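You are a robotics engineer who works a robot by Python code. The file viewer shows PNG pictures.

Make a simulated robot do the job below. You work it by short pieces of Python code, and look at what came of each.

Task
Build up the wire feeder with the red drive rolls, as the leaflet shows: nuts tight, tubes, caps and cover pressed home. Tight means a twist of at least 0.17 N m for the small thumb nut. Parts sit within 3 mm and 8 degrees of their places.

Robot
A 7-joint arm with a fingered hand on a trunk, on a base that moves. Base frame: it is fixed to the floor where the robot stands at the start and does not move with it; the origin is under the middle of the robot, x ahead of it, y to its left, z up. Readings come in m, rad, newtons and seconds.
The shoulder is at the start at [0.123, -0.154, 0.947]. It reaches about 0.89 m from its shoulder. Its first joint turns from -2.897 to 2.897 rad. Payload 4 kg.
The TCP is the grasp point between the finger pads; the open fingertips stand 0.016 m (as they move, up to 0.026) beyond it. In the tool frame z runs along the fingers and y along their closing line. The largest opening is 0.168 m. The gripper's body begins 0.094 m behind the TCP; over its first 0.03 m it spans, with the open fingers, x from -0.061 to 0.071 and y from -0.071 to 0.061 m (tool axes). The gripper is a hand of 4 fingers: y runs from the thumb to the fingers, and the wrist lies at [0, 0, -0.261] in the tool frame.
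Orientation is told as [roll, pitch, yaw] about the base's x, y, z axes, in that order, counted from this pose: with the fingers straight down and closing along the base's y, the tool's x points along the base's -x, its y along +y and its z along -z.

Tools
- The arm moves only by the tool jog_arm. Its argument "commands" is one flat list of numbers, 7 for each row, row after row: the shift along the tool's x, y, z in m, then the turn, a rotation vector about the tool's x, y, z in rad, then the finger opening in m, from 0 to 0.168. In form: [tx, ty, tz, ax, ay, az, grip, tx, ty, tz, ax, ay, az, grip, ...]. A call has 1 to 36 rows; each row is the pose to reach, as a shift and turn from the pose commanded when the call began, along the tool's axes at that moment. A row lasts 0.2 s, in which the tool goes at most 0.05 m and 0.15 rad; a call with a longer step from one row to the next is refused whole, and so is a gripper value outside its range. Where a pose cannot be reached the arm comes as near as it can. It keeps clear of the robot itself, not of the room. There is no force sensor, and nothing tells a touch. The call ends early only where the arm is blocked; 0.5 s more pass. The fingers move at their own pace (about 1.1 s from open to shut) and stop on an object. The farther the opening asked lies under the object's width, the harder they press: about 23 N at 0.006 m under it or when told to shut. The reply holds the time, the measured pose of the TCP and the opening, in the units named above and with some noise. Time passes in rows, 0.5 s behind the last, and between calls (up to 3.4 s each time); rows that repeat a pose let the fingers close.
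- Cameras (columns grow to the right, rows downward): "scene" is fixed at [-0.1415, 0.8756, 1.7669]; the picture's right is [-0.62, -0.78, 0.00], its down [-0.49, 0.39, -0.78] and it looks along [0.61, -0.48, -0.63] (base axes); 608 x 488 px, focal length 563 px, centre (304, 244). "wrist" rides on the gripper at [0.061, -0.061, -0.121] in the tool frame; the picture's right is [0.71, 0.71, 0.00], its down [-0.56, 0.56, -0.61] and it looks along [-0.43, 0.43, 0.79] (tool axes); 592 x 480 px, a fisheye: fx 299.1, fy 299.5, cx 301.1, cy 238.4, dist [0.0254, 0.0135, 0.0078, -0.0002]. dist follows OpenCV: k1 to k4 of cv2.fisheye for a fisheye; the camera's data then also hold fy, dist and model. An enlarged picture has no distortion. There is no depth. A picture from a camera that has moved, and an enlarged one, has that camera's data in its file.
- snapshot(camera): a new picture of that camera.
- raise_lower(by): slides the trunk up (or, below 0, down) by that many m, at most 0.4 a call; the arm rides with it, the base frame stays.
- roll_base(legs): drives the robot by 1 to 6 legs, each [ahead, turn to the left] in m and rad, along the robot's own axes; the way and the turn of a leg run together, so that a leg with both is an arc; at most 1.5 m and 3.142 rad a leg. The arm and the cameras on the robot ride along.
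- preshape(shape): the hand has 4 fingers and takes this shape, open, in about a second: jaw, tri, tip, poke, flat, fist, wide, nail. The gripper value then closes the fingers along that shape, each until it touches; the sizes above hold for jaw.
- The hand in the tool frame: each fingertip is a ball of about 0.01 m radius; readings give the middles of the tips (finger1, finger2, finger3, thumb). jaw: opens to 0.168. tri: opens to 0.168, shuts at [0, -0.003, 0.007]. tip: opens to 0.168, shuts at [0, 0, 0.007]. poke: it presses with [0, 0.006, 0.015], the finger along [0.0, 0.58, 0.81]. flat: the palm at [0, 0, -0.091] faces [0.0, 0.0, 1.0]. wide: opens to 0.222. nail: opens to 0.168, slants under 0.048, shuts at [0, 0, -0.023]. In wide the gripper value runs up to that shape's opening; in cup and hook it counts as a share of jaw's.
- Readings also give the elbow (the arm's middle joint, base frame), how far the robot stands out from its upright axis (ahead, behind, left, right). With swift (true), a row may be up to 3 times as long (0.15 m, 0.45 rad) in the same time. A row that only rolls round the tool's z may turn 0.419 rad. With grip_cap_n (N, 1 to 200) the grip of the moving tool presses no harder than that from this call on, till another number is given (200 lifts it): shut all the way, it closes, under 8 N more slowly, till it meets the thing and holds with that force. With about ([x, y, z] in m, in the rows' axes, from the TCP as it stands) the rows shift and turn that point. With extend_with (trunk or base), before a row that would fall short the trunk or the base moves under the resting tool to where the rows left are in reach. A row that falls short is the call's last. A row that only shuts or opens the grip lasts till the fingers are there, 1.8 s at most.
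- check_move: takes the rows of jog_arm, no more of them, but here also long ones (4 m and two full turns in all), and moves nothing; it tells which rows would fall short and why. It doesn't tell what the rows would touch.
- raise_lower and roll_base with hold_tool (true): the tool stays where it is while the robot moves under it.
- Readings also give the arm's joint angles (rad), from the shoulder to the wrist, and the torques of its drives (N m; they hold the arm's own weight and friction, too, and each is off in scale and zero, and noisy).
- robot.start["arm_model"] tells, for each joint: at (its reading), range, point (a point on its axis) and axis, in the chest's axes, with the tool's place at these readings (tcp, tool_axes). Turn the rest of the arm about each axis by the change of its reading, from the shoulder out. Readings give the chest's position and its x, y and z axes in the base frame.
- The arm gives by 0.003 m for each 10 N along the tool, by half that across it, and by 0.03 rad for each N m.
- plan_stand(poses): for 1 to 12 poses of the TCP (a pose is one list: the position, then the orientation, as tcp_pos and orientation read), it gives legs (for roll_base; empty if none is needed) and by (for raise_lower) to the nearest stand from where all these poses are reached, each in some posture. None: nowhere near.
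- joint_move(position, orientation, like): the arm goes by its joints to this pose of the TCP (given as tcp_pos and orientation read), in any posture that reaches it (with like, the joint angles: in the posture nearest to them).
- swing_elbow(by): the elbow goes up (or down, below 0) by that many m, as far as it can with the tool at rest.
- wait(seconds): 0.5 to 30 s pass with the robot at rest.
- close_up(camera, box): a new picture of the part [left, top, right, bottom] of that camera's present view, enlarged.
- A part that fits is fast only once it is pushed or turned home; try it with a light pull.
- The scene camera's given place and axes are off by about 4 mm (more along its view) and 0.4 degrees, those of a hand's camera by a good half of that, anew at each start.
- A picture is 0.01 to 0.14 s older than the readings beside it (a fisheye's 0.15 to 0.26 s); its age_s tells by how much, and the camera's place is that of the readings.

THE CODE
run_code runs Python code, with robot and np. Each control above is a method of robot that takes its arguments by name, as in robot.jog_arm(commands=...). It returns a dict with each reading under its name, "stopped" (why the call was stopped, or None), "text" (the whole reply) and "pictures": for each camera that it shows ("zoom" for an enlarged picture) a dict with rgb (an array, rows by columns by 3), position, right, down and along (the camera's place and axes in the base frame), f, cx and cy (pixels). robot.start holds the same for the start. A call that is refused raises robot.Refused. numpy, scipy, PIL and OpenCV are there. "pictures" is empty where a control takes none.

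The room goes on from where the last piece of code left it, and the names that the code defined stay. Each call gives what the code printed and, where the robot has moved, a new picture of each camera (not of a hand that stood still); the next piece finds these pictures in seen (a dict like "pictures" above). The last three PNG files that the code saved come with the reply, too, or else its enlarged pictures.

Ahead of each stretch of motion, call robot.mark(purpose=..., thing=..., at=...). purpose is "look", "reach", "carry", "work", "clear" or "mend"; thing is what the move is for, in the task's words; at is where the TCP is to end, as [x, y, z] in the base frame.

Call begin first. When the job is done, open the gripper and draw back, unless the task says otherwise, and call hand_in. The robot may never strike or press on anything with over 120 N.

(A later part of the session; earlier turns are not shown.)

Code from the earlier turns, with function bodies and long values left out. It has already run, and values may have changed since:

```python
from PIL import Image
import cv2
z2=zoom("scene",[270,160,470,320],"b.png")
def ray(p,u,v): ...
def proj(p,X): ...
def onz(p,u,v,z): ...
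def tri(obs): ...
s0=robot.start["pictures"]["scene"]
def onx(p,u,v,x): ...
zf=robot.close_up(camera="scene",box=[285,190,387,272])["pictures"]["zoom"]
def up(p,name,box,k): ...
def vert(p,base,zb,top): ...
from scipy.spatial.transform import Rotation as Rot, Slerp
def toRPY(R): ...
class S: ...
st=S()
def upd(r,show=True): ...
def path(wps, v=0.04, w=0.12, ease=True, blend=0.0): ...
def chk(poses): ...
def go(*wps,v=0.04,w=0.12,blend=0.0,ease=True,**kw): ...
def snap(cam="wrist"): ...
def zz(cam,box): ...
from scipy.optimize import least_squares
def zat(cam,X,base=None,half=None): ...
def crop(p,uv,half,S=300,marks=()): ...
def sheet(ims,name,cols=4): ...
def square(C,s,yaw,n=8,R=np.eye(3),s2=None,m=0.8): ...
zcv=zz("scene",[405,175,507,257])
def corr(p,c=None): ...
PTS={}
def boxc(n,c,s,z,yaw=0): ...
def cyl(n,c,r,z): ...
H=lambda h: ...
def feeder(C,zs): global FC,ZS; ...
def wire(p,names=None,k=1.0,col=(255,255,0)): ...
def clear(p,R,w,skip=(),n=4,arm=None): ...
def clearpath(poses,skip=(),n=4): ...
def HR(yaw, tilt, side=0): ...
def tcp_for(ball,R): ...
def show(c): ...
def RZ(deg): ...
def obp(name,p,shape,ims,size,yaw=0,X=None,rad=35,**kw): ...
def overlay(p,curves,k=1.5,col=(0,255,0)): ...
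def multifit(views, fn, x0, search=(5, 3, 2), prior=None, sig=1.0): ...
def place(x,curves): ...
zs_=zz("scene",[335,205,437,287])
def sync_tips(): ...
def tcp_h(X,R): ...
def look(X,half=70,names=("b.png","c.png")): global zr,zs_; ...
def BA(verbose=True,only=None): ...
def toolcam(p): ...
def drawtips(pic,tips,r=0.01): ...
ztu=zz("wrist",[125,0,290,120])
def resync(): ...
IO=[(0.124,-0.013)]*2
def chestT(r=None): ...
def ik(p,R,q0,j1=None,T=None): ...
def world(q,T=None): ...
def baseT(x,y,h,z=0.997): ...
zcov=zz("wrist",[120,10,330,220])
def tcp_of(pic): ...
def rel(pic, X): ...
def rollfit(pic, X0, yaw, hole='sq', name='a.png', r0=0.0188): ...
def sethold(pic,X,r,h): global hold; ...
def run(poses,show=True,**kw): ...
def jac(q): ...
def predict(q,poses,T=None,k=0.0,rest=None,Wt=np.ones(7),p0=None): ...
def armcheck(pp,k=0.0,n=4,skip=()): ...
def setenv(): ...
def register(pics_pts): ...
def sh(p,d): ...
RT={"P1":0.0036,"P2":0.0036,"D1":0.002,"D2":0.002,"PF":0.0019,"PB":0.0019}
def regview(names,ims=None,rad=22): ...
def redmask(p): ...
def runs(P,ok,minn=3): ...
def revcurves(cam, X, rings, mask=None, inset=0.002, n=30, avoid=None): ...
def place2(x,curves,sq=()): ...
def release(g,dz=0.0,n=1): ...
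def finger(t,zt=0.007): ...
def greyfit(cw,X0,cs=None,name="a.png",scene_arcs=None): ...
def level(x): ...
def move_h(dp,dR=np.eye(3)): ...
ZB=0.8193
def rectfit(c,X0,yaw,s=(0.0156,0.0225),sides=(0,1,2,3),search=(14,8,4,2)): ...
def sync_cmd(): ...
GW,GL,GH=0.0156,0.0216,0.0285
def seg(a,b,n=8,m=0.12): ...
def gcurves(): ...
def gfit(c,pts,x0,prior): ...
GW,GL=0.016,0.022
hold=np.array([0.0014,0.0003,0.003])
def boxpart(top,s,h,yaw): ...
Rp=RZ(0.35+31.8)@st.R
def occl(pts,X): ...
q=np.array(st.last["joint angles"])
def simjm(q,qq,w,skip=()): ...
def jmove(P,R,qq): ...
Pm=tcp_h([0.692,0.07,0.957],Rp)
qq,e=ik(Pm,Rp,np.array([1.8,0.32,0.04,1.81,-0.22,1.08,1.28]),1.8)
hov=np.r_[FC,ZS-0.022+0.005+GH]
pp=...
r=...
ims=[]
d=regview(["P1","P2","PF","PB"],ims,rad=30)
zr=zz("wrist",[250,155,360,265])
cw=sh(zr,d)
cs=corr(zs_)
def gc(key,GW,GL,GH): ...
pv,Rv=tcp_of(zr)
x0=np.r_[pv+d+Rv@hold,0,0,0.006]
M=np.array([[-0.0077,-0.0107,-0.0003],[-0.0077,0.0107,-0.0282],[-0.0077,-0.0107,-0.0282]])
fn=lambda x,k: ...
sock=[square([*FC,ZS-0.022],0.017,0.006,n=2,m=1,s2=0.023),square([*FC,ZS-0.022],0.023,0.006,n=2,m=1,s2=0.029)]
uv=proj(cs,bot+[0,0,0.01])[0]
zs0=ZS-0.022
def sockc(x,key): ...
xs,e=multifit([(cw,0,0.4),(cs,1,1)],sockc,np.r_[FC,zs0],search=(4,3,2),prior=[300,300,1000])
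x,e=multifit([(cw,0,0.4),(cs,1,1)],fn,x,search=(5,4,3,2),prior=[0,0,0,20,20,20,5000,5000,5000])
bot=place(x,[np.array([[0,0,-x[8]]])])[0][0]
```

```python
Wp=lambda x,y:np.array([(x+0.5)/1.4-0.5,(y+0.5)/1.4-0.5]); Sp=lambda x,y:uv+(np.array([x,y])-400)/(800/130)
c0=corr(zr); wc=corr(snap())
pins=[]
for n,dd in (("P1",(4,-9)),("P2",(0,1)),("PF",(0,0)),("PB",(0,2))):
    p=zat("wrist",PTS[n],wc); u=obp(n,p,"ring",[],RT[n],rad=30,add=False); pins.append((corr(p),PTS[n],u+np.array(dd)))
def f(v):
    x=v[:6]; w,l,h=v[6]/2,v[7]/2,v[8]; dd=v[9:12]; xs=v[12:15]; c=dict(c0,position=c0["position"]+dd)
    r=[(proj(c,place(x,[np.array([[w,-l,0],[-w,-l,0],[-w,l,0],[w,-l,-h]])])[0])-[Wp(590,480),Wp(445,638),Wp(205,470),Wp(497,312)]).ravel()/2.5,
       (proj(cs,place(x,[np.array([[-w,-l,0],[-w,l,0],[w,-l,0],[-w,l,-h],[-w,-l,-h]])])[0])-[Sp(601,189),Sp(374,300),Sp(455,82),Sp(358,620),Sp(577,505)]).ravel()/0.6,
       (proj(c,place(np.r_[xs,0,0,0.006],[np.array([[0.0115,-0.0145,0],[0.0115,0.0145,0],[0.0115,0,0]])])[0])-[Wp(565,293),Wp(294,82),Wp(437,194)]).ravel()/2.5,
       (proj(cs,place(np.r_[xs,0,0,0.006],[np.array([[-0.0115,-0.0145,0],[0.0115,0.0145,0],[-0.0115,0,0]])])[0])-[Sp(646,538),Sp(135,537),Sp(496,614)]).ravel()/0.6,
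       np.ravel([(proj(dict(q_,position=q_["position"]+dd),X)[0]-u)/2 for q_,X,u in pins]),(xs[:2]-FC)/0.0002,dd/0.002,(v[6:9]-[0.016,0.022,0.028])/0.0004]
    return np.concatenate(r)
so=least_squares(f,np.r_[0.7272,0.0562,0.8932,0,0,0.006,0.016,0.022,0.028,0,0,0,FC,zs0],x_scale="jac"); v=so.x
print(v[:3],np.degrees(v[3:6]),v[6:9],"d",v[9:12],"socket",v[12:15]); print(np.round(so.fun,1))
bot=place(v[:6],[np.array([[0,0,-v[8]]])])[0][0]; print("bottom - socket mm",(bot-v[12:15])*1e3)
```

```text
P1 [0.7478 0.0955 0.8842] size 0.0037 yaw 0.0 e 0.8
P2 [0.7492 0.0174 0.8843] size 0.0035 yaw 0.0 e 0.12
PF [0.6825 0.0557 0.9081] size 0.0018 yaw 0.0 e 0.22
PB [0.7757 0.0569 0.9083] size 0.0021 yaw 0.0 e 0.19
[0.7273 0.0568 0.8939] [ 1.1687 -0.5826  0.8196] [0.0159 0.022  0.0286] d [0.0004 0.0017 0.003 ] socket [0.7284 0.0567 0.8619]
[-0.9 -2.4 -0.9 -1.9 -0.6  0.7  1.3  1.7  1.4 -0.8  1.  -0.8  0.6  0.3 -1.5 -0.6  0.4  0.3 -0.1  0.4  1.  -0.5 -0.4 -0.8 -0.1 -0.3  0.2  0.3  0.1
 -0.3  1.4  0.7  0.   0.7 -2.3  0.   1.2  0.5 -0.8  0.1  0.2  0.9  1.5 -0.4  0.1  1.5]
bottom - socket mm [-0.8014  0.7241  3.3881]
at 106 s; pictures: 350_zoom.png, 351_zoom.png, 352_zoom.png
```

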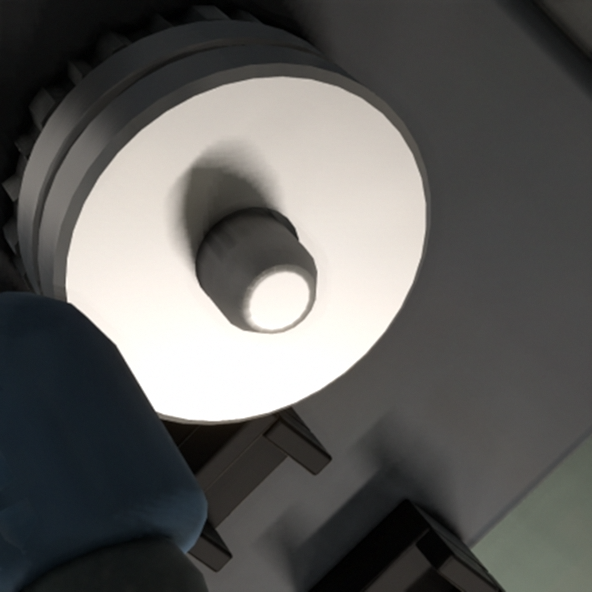

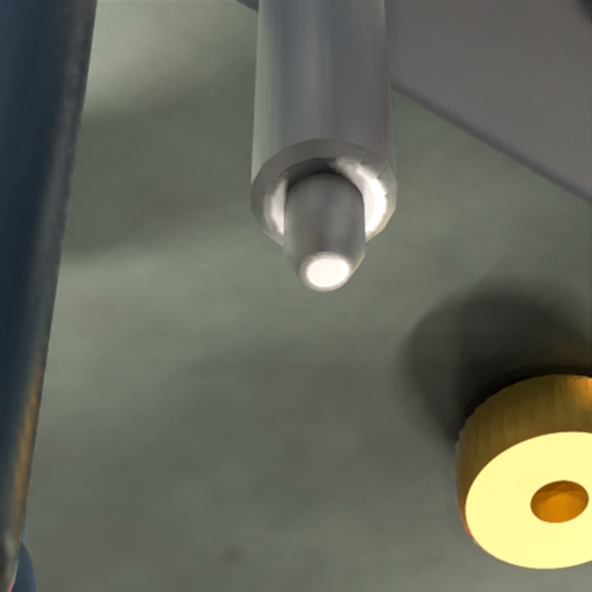

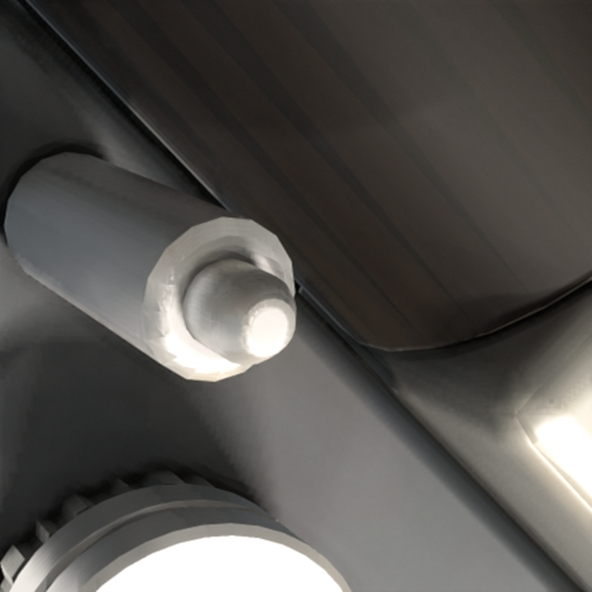

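```python
P0=st.p+[0.0008,-0.0006,0]
r=go((P0+[0,0,-0.0008],st.R,0,0.002),(P0+[0,0,-0.0078],st.R,0),v=0.003)
look(np.r_[FC,0.872],70)
```

```text
stopped None | tcp [0.7272 0.0563 0.8903] rpy [-0.002, 0.216, 3.077] w 0.0189 | err mm [-0.1 -0.2  1.3] rot [0.003 0.003 0.   ]
  q [1.787, 0.325, 0.239, 1.812, -0.161, 0.892, 1.218] tau [0.14, 0.0, -11.12, -7.08, 0.02, -0.51, -0.03] elbow [0.4354, 0.1934, 1.2435] chest [0.1911, 0.2199, 0.997]
  tips [[0.108, 0.0005, -0.0012], [-0.0003, 0.0197, 0.006], [-0.1094, 0.0004, -0.0013], [0.0003, -0.018, 0.007]]
at 107 s; pictures: scene, wrist, b.png, c.png
```

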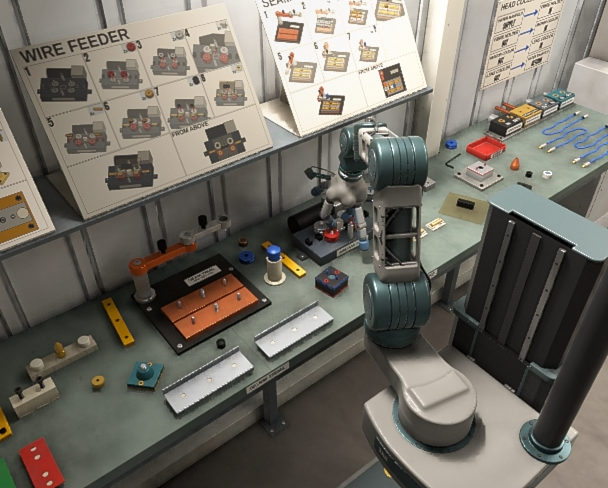

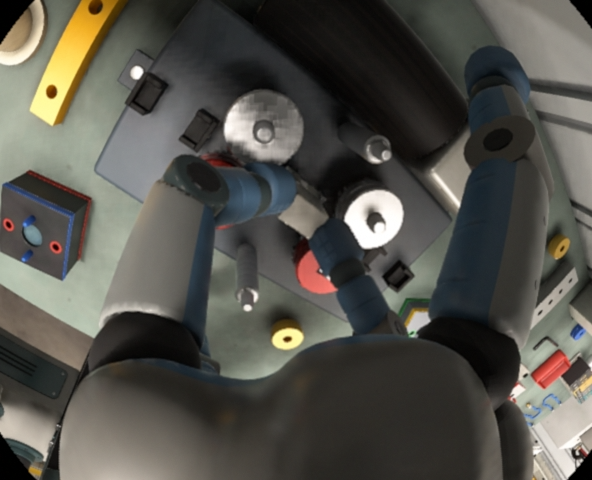

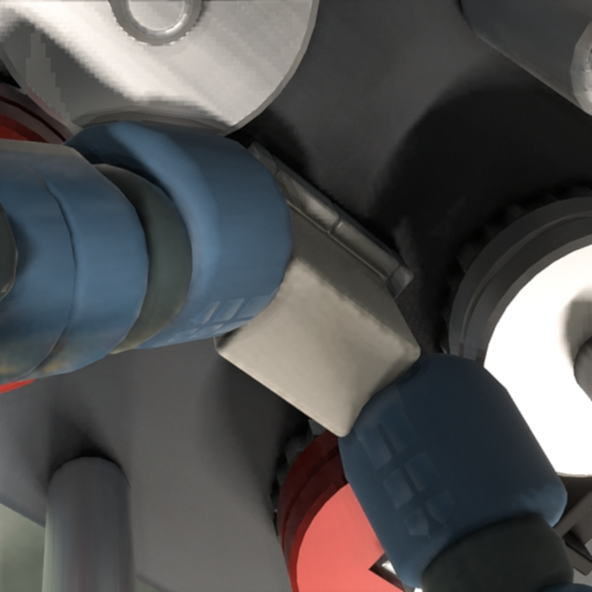

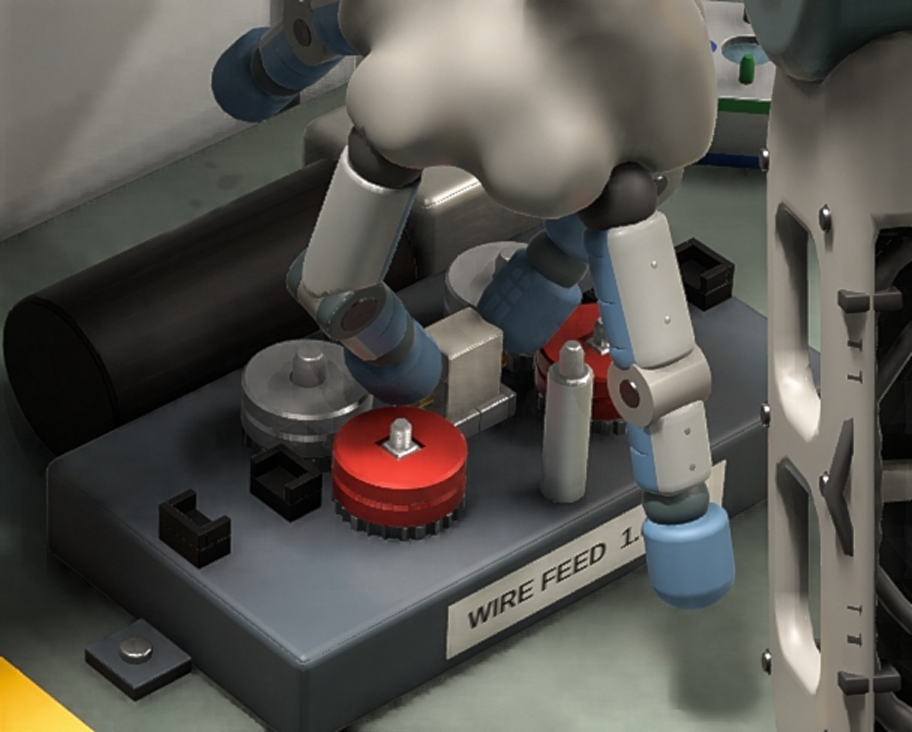

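```python
robot.mark(purpose="clear",thing="wire guide",at=[float(v) for v in st.p+[-0.03,0,0.07]])
r=release(0.030,-0.002,2)
boxc("guide",FC,(0.016,0.022),(ZS-0.029,ZS-0.0003)); boxc("guideb",FC,(0.006,0.035),(ZS-0.02,ZS-0.0135))
ct=corr(ztu); cv=corr(zcv)
# tube 2 (far tray) and tube 1: the bore at the +y end, seen by both cameras
print("bore2",tri([(ct,271,269),(cv,156,299)]))
print("tray2 corners",[onz(ct,*uv,ZB+0.003) for uv in [(113,64),(324,228),(288,338),(97,200)]])
print("tray1 corners",[onz(ct,*uv,ZB+0.003) for uv in [(403,292),(562,418),(514,504),(363,393)]])
print("tray2 tri",tri([(ct,324,228),(cv,168,330)]),tri([(ct,288,338),(cv,122,298)]))
up(zcv,"a.png",(0,240,260,410),4)
Image.fromarray(cv2.resize(ztu["rgb"][40:360,70:350],None,fx=3,fy=3,interpolation=cv2.INTER_CUBIC)).save("b.png")
```

```text
stopped None | tcp [0.7283 0.0567 0.8879] rpy [-0.001, 0.217, 3.078] w 0.0311 | err mm [1.  0.2 0.9] rot [0.001 0.002 0.001]
  q [1.789, 0.326, 0.241, 1.815, -0.164, 0.885, 1.216] tau [1.2, 0.05, -10.97, -7.0, 0.15, -0.13, 0.08] elbow [0.4358, 0.1921, 1.2449] chest [0.1911, 0.22, 0.997]
  tips [[0.108, 0.0005, -0.0012], [0.0003, 0.0222, 0.0047], [-0.1094, 0.0004, -0.0013], [0.0005, -0.0208, 0.0044]]
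bore2 (array([ 0.603 , -0.1782,  0.8323]), [0.0008, 0.0008])
tray2 corners [array([ 0.59  , -0.2256,  0.8223]), array([ 0.5889, -0.1726,  0.8223]), array([ 0.6189, -0.1733,  0.8223]), array([ 0.6197, -0.2255,  0.8223])]
tray1 corners [array([ 0.5889, -0.1498,  0.8223]), array([ 0.5884, -0.0984,  0.8223]), array([ 0.6185, -0.0981,  0.8223]), array([ 0.6187, -0.1502,  0.8223])]
tray2 tri (array([ 0.5882, -0.1709,  0.8267]), [0.0008, 0.0008]) (array([ 0.6172, -0.1714,  0.8277]), [0.0006, 0.0006])
at 109 s; pictures: scene, wrist, a.png, b.png
```

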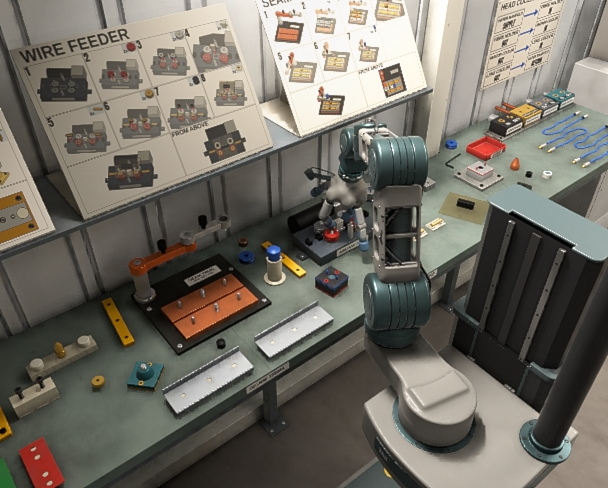

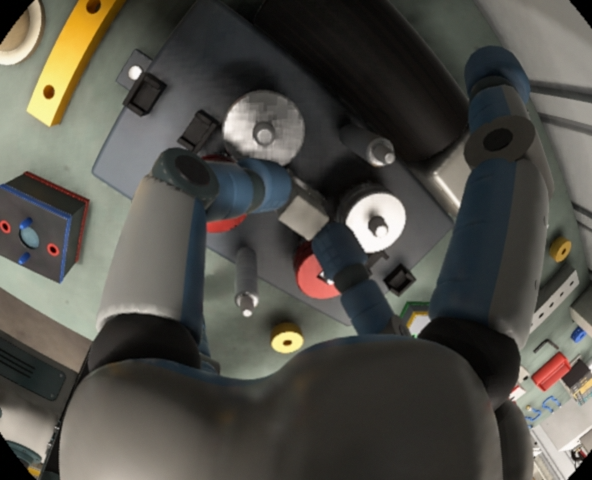

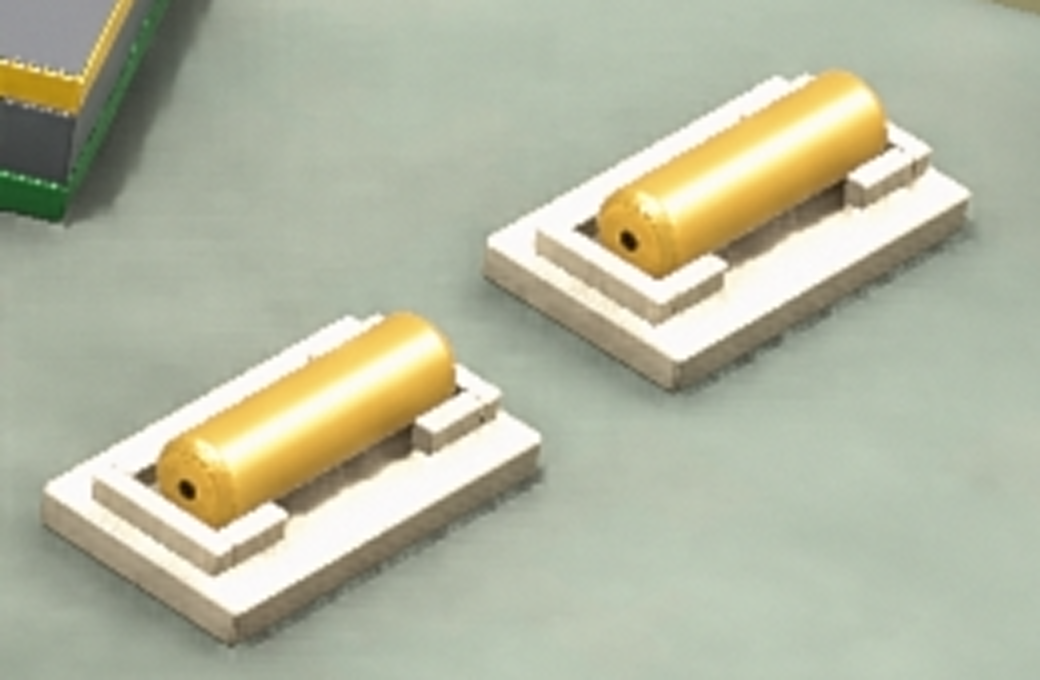

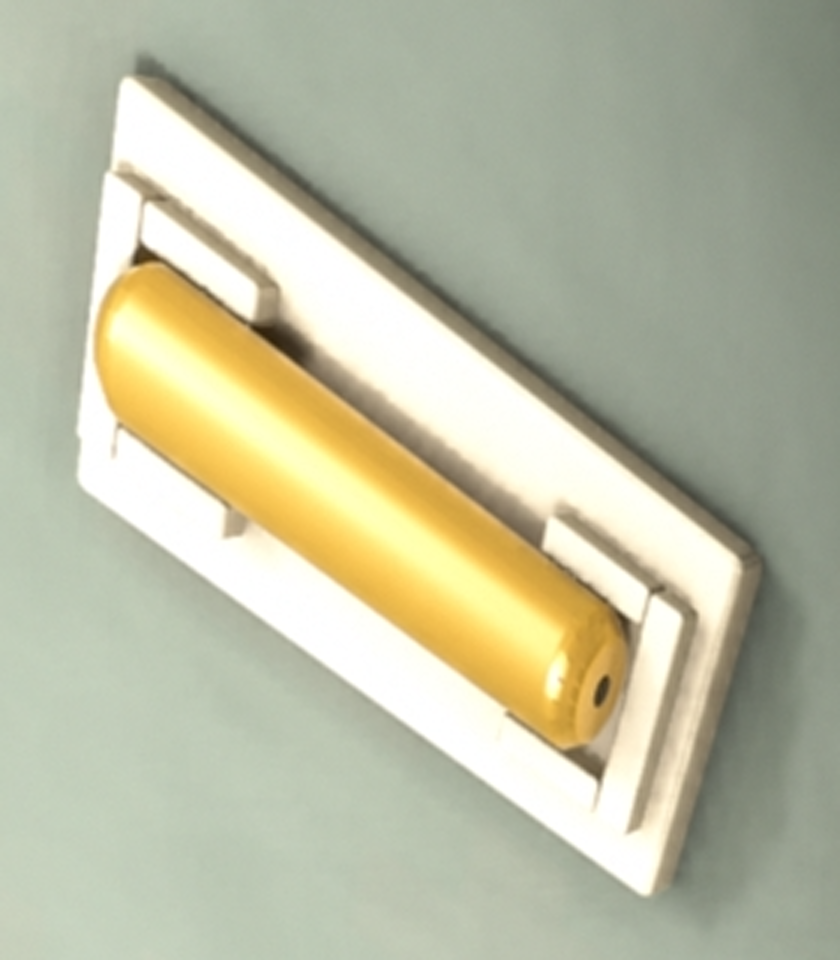

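```python
look(np.r_[FC,0.872],70)
V=lambda x,y:((x+0.5)/4-0.5,240+(y+0.5)/4-0.5)
for b,t in (((233,645),(236,612)),((676,391),(680,360))): print(vert(cv,V(*b),ZB,V(*t)))
ht=0.005
for cs4 in ([(43,490),(236,612),(543,436)],[(485,242),(680,360),(972,195)]):
    P=[onz(cv,*V(*u),ZB+ht) for u in cs4]; print("tray centre",(P[0]+P[2])/2,P[0]-P[1],P[2]-P[1])
for h in (0.010,0.011,0.012): print(h,onz(cv,*V(187,489),ZB+h),onz(cv,*V(628,240),ZB+h))
# diameter from the silhouettes
def dia(c,X,a,b):
    o,d1=ray(c,*a);o,d2=ray(c,*b); n=np.array([0,1,0]); out=[]
    for d_ in (d1,d2):
        m=np.cross(d_,n); m/=np.linalg.norm(m); out.append((X-o)@m)
    return out
print(dia(cv,np.array([0.6035,-0.125,ZB+0.011]),V(290,367),V(340,453)))
```

```text
(array([ 0.5903, -0.0995,  0.8193]), array([ 0.5905, -0.0993,  0.824 ]))
(array([ 0.5907, -0.1747,  0.8193]), array([ 0.5909, -0.1746,  0.8238]))
tray centre [ 0.605  -0.1246  0.8243] [ 0.029   0.0007 -0.    ] [ 0.0003 -0.0517 -0.    ]
tray centre [ 0.6052 -0.1994  0.8243] [0.0293 0.0006 0.    ] [ 0.     -0.0512  0.    ]
0.01 [ 0.6052 -0.1062  0.8293] [ 0.6057 -0.1812  0.8293]
0.011 [ 0.6044 -0.1051  0.8303] [ 0.6049 -0.1801  0.8303]
0.012 [ 0.6036 -0.1041  0.8313] [ 0.6041 -0.179   0.8313]
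[np.float64(-0.007156822602757867), np.float64(0.004158313595090533)]
at 109 s; pictures: b.png, c.png
```

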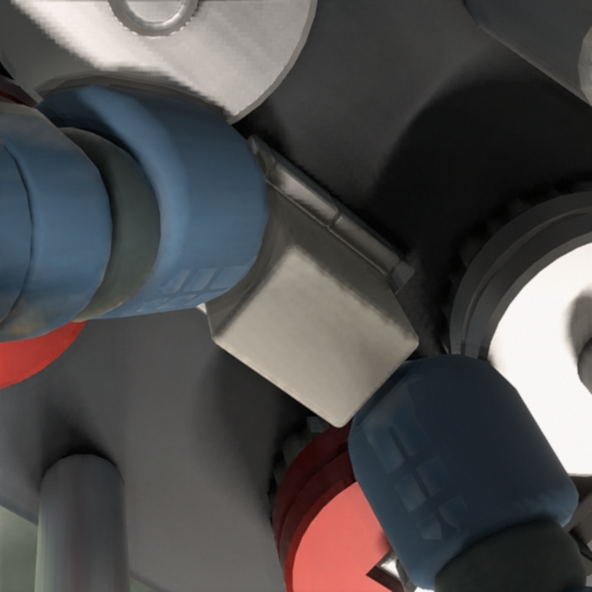

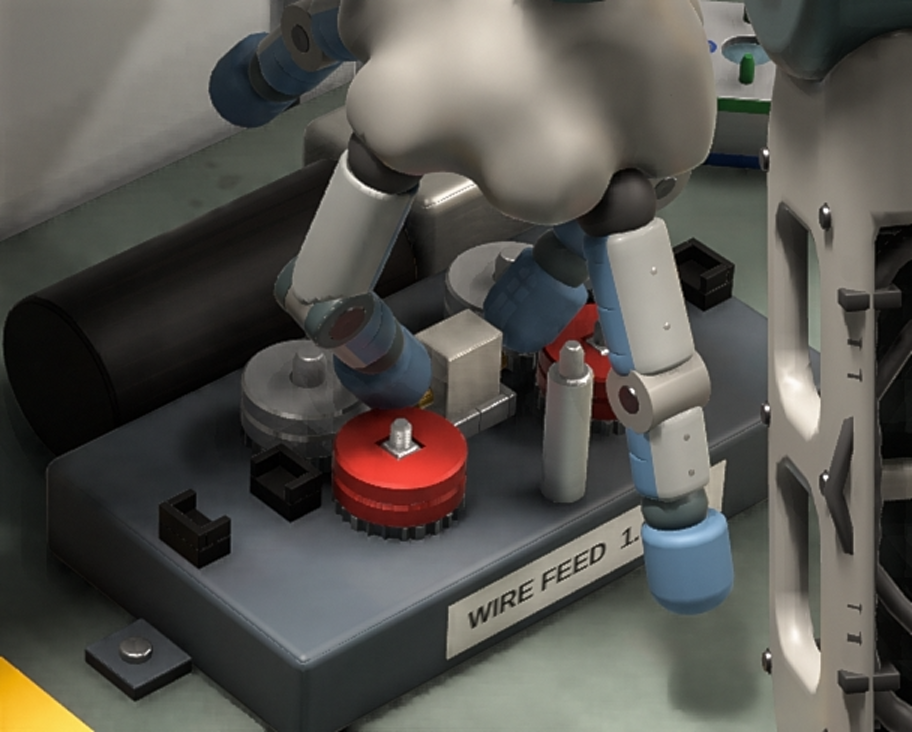

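```python
def RY(deg): return Rot.from_rotvec([0,np.radians(deg),0]).as_matrix()
TU={1:np.array([0.605,-0.1246,ZB+0.0105]),2:np.array([0.6052,-0.1994,ZB+0.0105])}
for k in (1,2):
    boxc("tray%d"%k,TU[k],(0.029,0.0515),H(0.0047)); boxc("tube%d"%k,TU[k],(0.0115,0.04),H(0.0162))
Z0=ZS-0.0287
CL={"L":np.r_[FC+RZ(0.35)[:2,:2]@[0,0.083],Z0+0.012],"R":np.r_[FC+RZ(0.35)[:2,:2]@[0,-0.083],Z0+0.012]}
cyl("nutA",PTS["nutA"],0.015,H(0.018)); boxc("yg",(0.692,-0.148),(0.052,0.052),H(0.024),28); cyl("ygp1",(0.680,-0.163),0.003,H(0.036)); cyl("ygp2",(0.706,-0.135),0.003,H(0.036))
Image.fromarray(wire(zf,["yg","ygp1","ygp2"],1)).save("a.png")
zy=zz("scene",[350,170,452,252]); Image.fromarray(wire(zcov if False else z2,["yg","ygp1","ygp2","gb","tube1","tube2"],2)).save("a.png")
IL=[(0.108,-0.001)]*2
for k,pos in ((1,"R"),(2,"L")):
    res=[]
    for base in (90,270):
      for skew in (-12,-8,-4,0,4,8,12):
        for tilt in (-9,-6,-3,0,3,6,9):
            Rg=HR(base+skew,tilt); Tg=tcp_for(TU[k]+[0,0,0.004],Rg); sk=["tray%d"%k,"tube%d"%k]+(["tube1"] if k==2 else [])
            st.idle=IO; c1=clear(Tg,Rg,0.024,n=1,skip=sk)[0]
            for lam in (13,15):
                Rp=RY(-lam)@Rg; Tp=CL[pos]+RY(-lam)@(Tg-TU[k]); sk2=["block"]+[c+("1" if pos=="L" else "2") for c in("clipi","clipo")]
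                st.idle=IO; c2=clear(Tp,Rp,0.02,n=1,skip=sk2)[0]; c4=clear(Tp+[0,0,0.035],Rp,0.02,n=1,skip=sk2)[0]
                st.idle=IL; c3=clear(Tp,Rp,0.008,n=1,skip=sk2)[0]
                res.append((min(c1[0],c2[0],c3[0],c4[0]),base,skew,tilt,lam,[c1,c2,c3,c4]))
    res.sort(key=lambda x:-x[0]); print(k,pos)
    for x in res[:8]: print(np.array(x[:5]),show(x[5]))
sync_tips()
```

```text
1 R
[ 3.9 90.  -4.   6.  13. ] bench/f2 3.9 rollD2/f2 8.9 guide/idle3 4.3 shelf/wrist 11.7
[ 3.9 90.  -4.   6.  15. ] bench/f2 3.9 rollD2/f2 8.9 guide/idle3 4.4 shelf/wrist 20.9
[ 3.9 90.   0.   9.  13. ] bench/f2 3.9 rollD2/f2 10.7 guide/idle3 6.0 shelf/wrist 9.4
[ 3.9 90.   0.   9.  15. ] bench/f2 3.9 rollD2/f2 10.7 guide/idle3 5.8 shelf/wrist 18.5
[  3.9 270.   -4.   -6.   13. ] bench/f2 3.9 rollD2/thumb 8.9 guide/idle1 4.3 shelf/wrist 11.7
[  3.9 270.   -4.   -6.   15. ] bench/f2 3.9 rollD2/thumb 8.9 guide/idle1 4.4 shelf/wrist 20.9
[  3.9 270.    0.   -9.   13. ] bench/f2 3.9 rollD2/thumb 10.7 guide/idle1 6.0 shelf/wrist 9.4
[  3.9 270.    0.   -9.   15. ] bench/f2 3.9 rollD2/thumb 10.7 guide/idle1 5.8 shelf/wrist 18.5
2 L
[ 3.9 90.  -8.  -9.  13. ] bench/f2 3.9 torch/idle3 6.7 D2/idle1 5.5 shelf/wrist 4.7
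[ 3.9 90.  -8.  -9.  15. ] bench/f2 3.9 torch/idle3 6.3 D2/idle1 5.2 torch2/idle3 8.3
[  3.9 270.   -8.    9.   13. ] bench/f2 3.9 torch/idle1 6.7 D2/idle3 5.5 shelf/wrist 4.7
[  3.9 270.   -8.    9.   15. ] bench/f2 3.9 torch/idle1 6.3 D2/idle3 5.2 torch2/idle1 8.3
[  3.3  90.  -12.   -9.   15. ] bench/f2 3.9 rollP1/thumb 6.1 pinF/idle1 3.3 shelf/wrist 11.1
[  3.3 270.  -12.    9.   15. ] bench/f2 3.9 rollP1/f2 6.1 pinF/idle3 3.3 shelf/wrist 11.1
[  1.9  90.  -12.   -9.   13. ] bench/f2 3.9 rollP1/thumb 6.0 rollD2/idle1 4.9 shelf/wrist 1.9
[  1.9 270.  -12.    9.   13. ] bench/f2 3.9 rollP1/f2 6.0 rollD2/idle3 4.9 shelf/wrist 1.9
at 109 s; pictures: a.png
```

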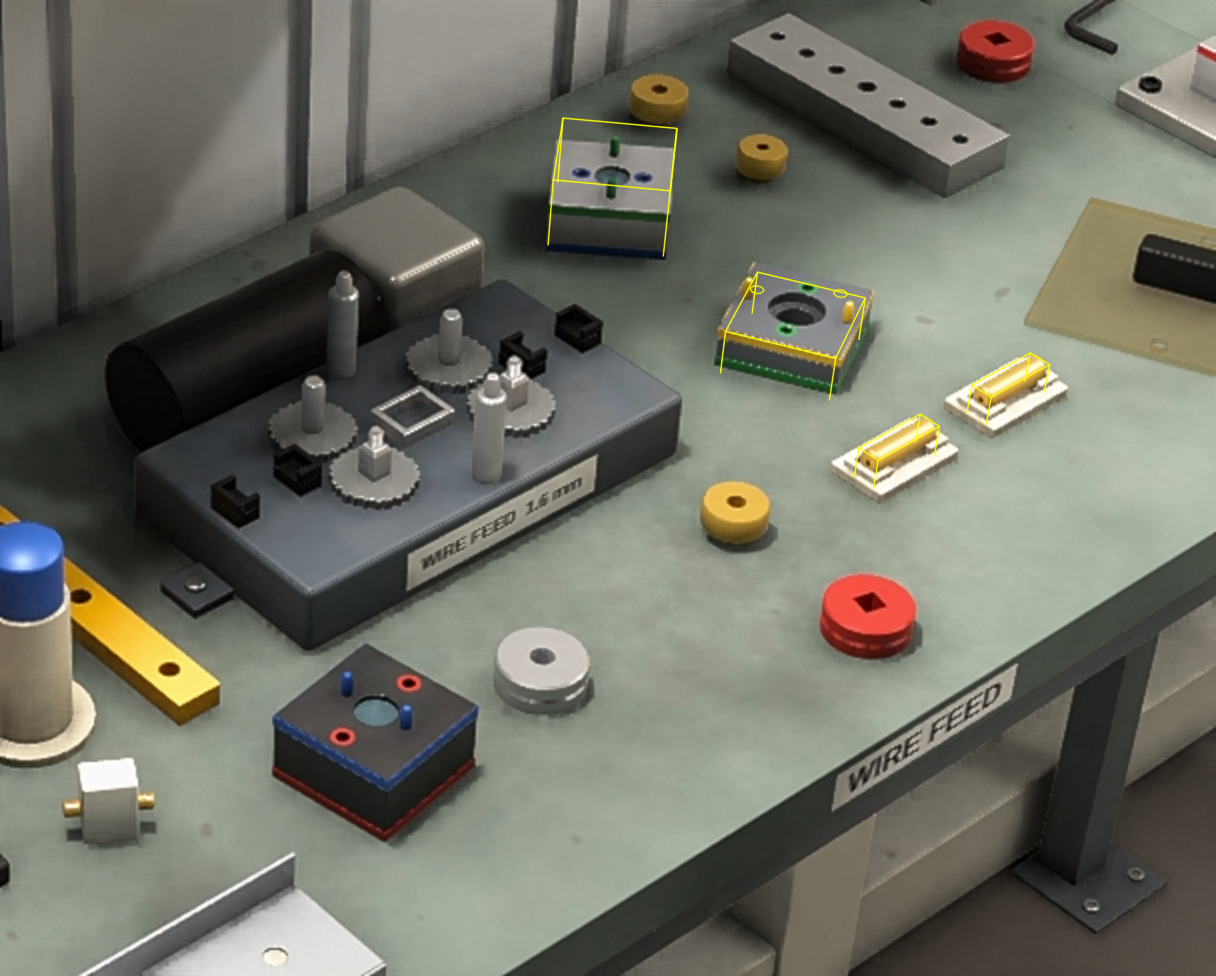

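```python
boxc("yg",(0.692,-0.148),(0.058,0.058),H(0.023),28); cyl("ygp1",(0.673,-0.157),0.003,H(0.035)); cyl("ygp2",(0.711,-0.135),0.003,H(0.035))
Rg=HR(90,8.5); Tg=tcp_for(TU[1]+[0,0,0.0042],Rg)
robot.mark(purpose="reach",thing="guide tube",at=[float(v) for v in Tg])
pp=path([(st.p+[-0.002,0,0.02],st.R,0.031,0.012),(st.p+[-0.008,0,0.052],st.R,0.031,0.03),([0.65,-0.03,0.955],HR(140,-4),0.028),(Tg+[0,0.005,0.075],Rg,0.026),(Tg+[0,0,0.022],Rg,0.024,0.025)],blend=0.6,v=0.045,w=0.14)
st.idle=IO; print(show(clearpath(pp,n=6))); qs=armcheck(pp); print(np.round(qs[::3],2))
ok=chk(pp)
```

```text
rollP1/thumb -2.7 rollD2/f2 -2.4 rollD1/thumb -1.6 rollP2/f2 -0.9 D2/f2 2.2 guide/thumb 3.7
end q [ 2.03  0.53  0.6   1.35 -0.31  1.3   2.44] j5 at [ 0.5501 -0.1208  1.1475] rollP1/thumb 1.3 rollD2/f2 1.6 rollD1/thumb 2.1 rollP2/f2 2.8
[[ 1.79  0.33  0.23  1.81 -0.17  0.9   1.22]
 [ 1.81  0.34  0.16  1.73 -0.18  1.08  1.31]
 [ 1.85  0.39  0.19  1.63 -0.06  1.22  1.51]
 [ 1.91  0.45  0.31  1.49 -0.09  1.33  1.83]
 [ 2.01  0.51  0.47  1.33 -0.38  1.41  2.37]
 [ 2.04  0.52  0.59  1.33 -0.35  1.33  2.48]]
17 rows: every row is in reach
fingertips at the last pose, as now bent (base frame): [[0.605, -0.233, 0.848], [0.583, -0.125, 0.858], [0.605, -0.018, 0.88], [0.626, -0.125, 0.858]]
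at 109 s; pictures: scene, wrist
```

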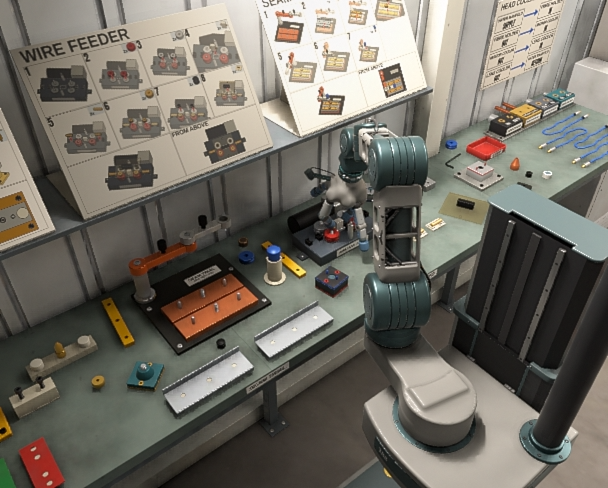

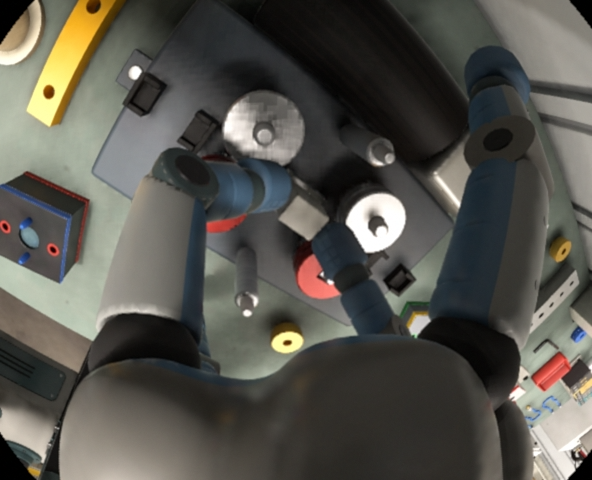

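```python
r=run(pp); sync_tips(); look(TU[1],80)
zq=zat("scene",np.r_[FC,0.87],corr(s0)); Image.fromarray(cv2.resize(zq["rgb"],None,fx=1.5,fy=1.5,interpolation=cv2.INTER_CUBIC)).save("a.png")
```

```text
stopped None | tcp [ 0.6048 -0.1267  0.8631] rpy [-0.001, -0.151, 1.571] w 0.0234 | err mm [-0.2 -1.1  0.2] rot [ 0.003 -0.001  0.   ]
  q [2.009, 0.56, 0.614, 1.332, -0.321, 1.309, 2.438] tau [0.04, -0.1, -14.99, -6.6, -0.11, 0.06, -0.04] elbow [0.4359, 0.0539, 1.1909] chest [0.191, 0.2199, 0.9966]
  tips [[0.1246, -0.0002, -0.0129], [0.0004, 0.0212, 0.0077], [-0.1236, -0.0001, -0.0134], [-0.0009, -0.021, 0.0072]]
at 113 s; pictures: scene, wrist, b.png, c.png, a.png
```

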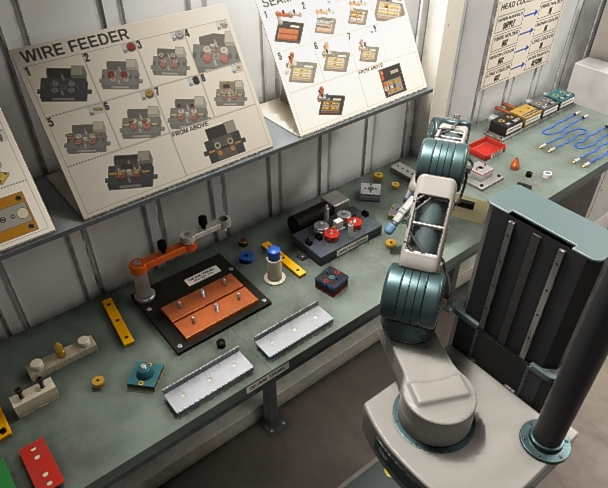

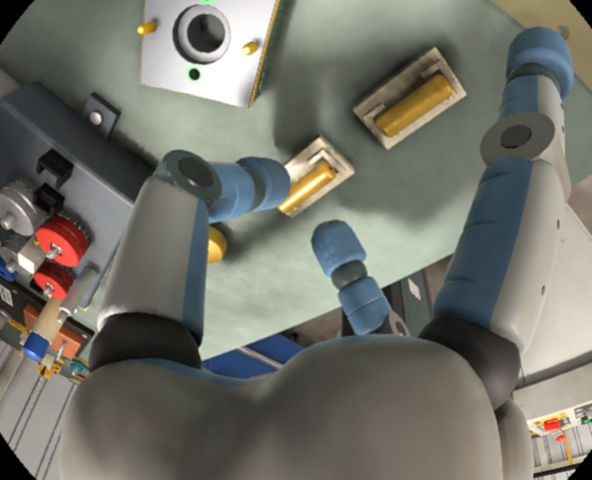

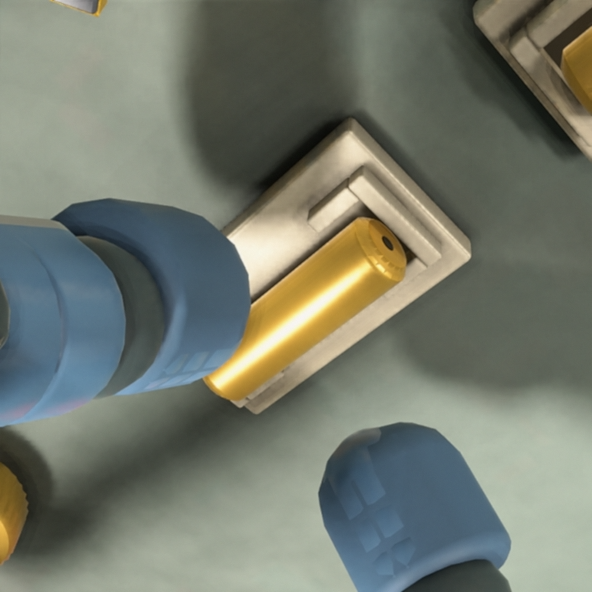

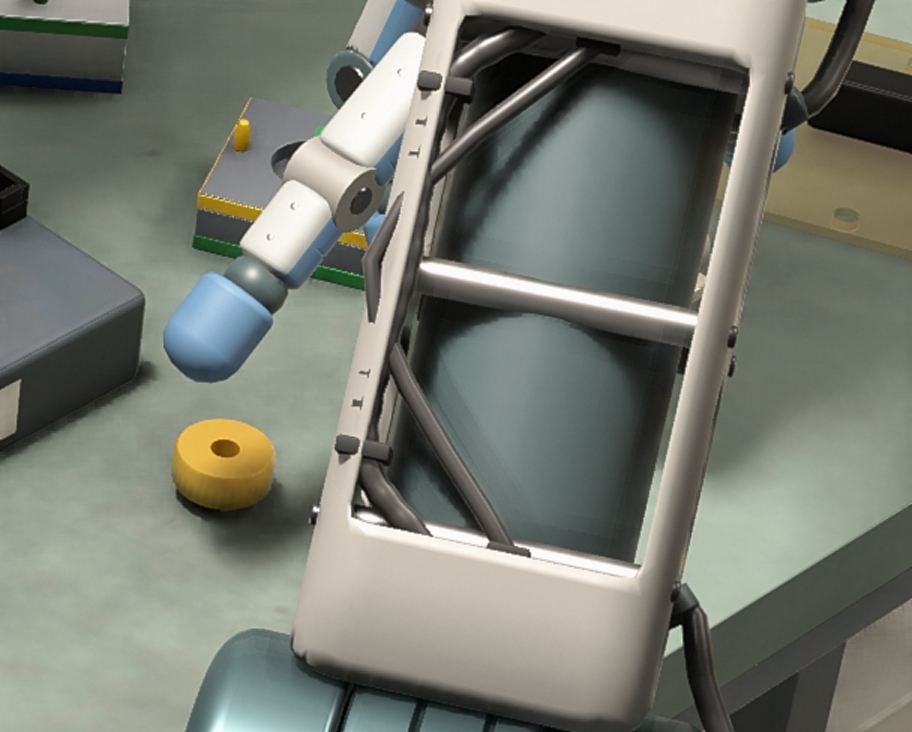

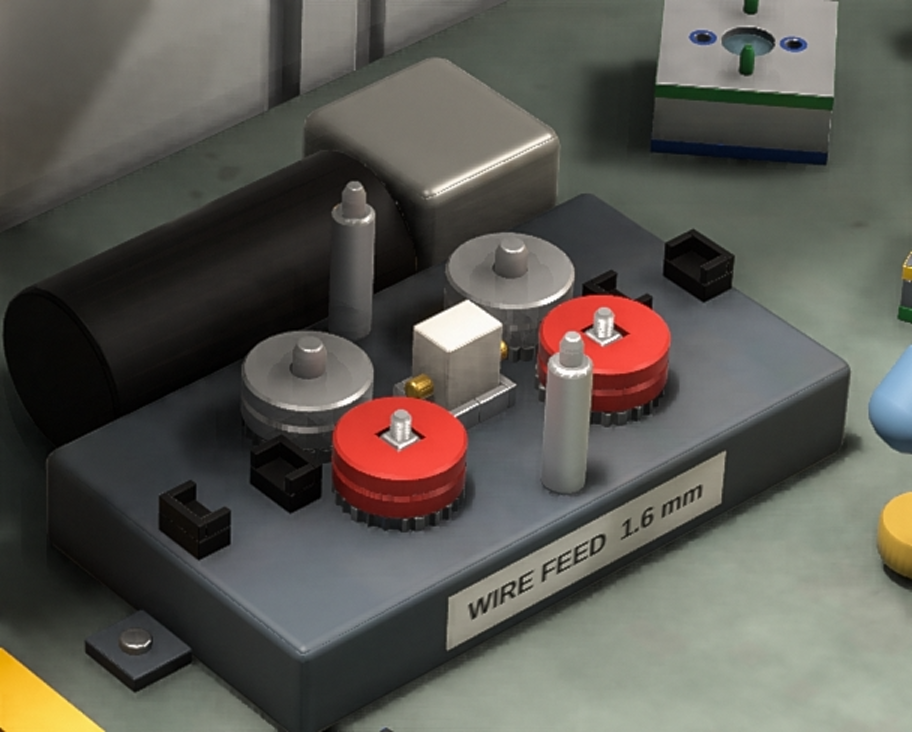

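```python
cq=corr(zq); k15=lambda x,y:((x+0.5)/1.5-0.5,(y+0.5)/1.5-0.5)
print("guide top z",[onx(cq,*k15(*u),FC[0]-0.008) for u in [(444,355),(502,324)]],"block top",Z0)
TR,TL=0.0058,0.040
def tubecurves(c,x,span=(-0.016,0.016),span2=None,end=None,r=None):
    # x: centre, yaw, pitch; silhouettes and the bore at the end that faces the camera
    r=r or TR; ax=RZ(np.degrees(x[3]))@np.array([0,np.cos(x[4]),np.sin(x[4])]); v=c["position"]-x[:3]; e=np.sign(v@ax) if end is None else end
    v=v-(v@ax)*ax; L=np.linalg.norm(v); v/=L; n=np.cross(ax,v); s=r/L; out=[]
    for sg,sp in ((1,span),(-1,span2 or span)):
        o=r*(s*v+sg*np.sqrt(1-s*s)*n); out.append(x[:3]+o+np.outer(np.linspace(*sp,10),ax))
    t=np.linspace(0,2*np.pi,16); out.append(x[:3]+e*TL/2*ax+0.00115*(np.outer(np.cos(t),v)+np.outer(np.sin(t),n)))
    return out
c=corr(zr); B=onz(c,387,243,TU[1][2]); print("bore",B)
y,e=multifit([(c,0,1)],lambda y,k:tubecurves(c,np.r_[y[0],y[1],TU[1][2],y[2],0],span=(-0.016,0.008),r=y[3]),[B[0],B[1]+TL/2,0,TR],search=(8,5,3,2)); print(y,e)
xt=np.r_[y[0],y[1],TU[1][2],y[2],0]; Image.fromarray(overlay(zr,tubecurves(c,xt,r=y[3]),1.5)).save("a.png")
print("far end",onz(c,212,389,TU[1][2]),"tray corner",onz(c,471,246,ZB+0.0045),onz(c,353,117,ZB+0.0045))
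pv,Rv=tcp_of(zr); print(pv,st.p)
zt2=zz("wrist",[340,30,480,170]); Image.fromarray(zt2["rgb"]).save("b.png")
```

```text
guide top z [array([0.7205, 0.0688, 0.8835]), array([0.7205, 0.0462, 0.8844])] block top 0.853971504445115
bore [ 0.6047 -0.1443  0.8298]
[ 0.6046 -0.1243  0.0054  0.006 ] 0.1459361111505995
far end [ 0.603  -0.1014  0.8298] tray corner [ 0.5928 -0.1517  0.8238] [ 0.6215 -0.152   0.8238]
[ 0.6045 -0.1264  0.8618] [ 0.605  -0.1256  0.8629]
at 113 s; pictures: a.png, b.png
```

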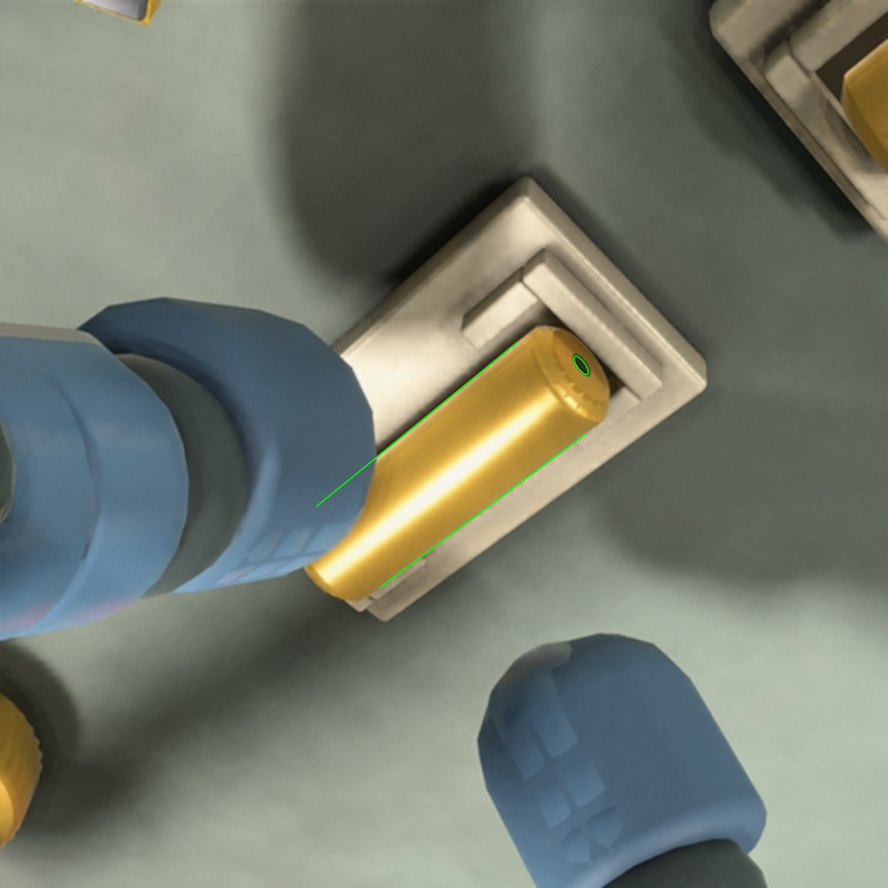

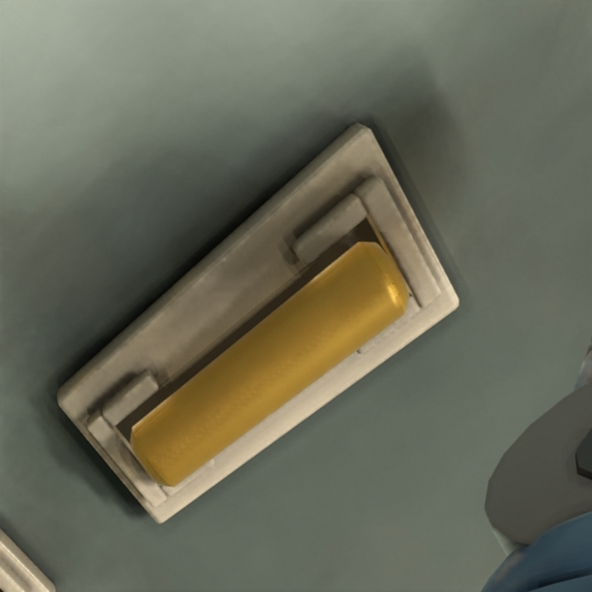

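```python
TR=0.006
dv=st.p-pv; dv[2]=0
T=tcp_for(xt[:3]+dv+[0,0,0.004],Rg)+[0,0,0.0]
pp=path([(T+[0,0,0.010],Rg,0.023),(T,Rg,0.021)],v=0.008,blend=0.3); print(T,show(clearpath(pp,n=4,skip=["tube1"])))
lift=[(T+[0,0,h],Rg,0) for h in (0.004,0.012,0.028,0.05,0.065)]
r=run(pp+[(T,Rg,0.0)]+lift,grip_cap_n=5)
look(TU[1]+[0,0,0.065],70)
```

```text
[ 0.605  -0.1246  0.8407] tray1/f2 1.3 bench/f2 3.9 cover/idle1 5.3 yg/thumb 8.1
stopped None | tcp [ 0.6049 -0.1243  0.9059] rpy [-0.002, -0.148, 1.572] w 0.0 | err mm [-0.1  0.3  0.2] rot [-0.    -0.002  0.001]
  q [2.068, 0.515, 0.581, 1.239, -0.562, 1.424, 2.67] tau [0.62, -0.78, -14.63, -7.3, -0.17, 0.16, -0.01] elbow [0.4288, 0.0494, 1.1952] chest [0.1909, 0.2199, 0.9966]
  tips [[0.1181, -0.0002, -0.0073], [-0.0003, 0.0092, 0.0075], [-0.1187, 0.0002, -0.0073], [0.0002, -0.0056, 0.0072]]
at 116 s; pictures: scene, wrist, b.png, c.png
```

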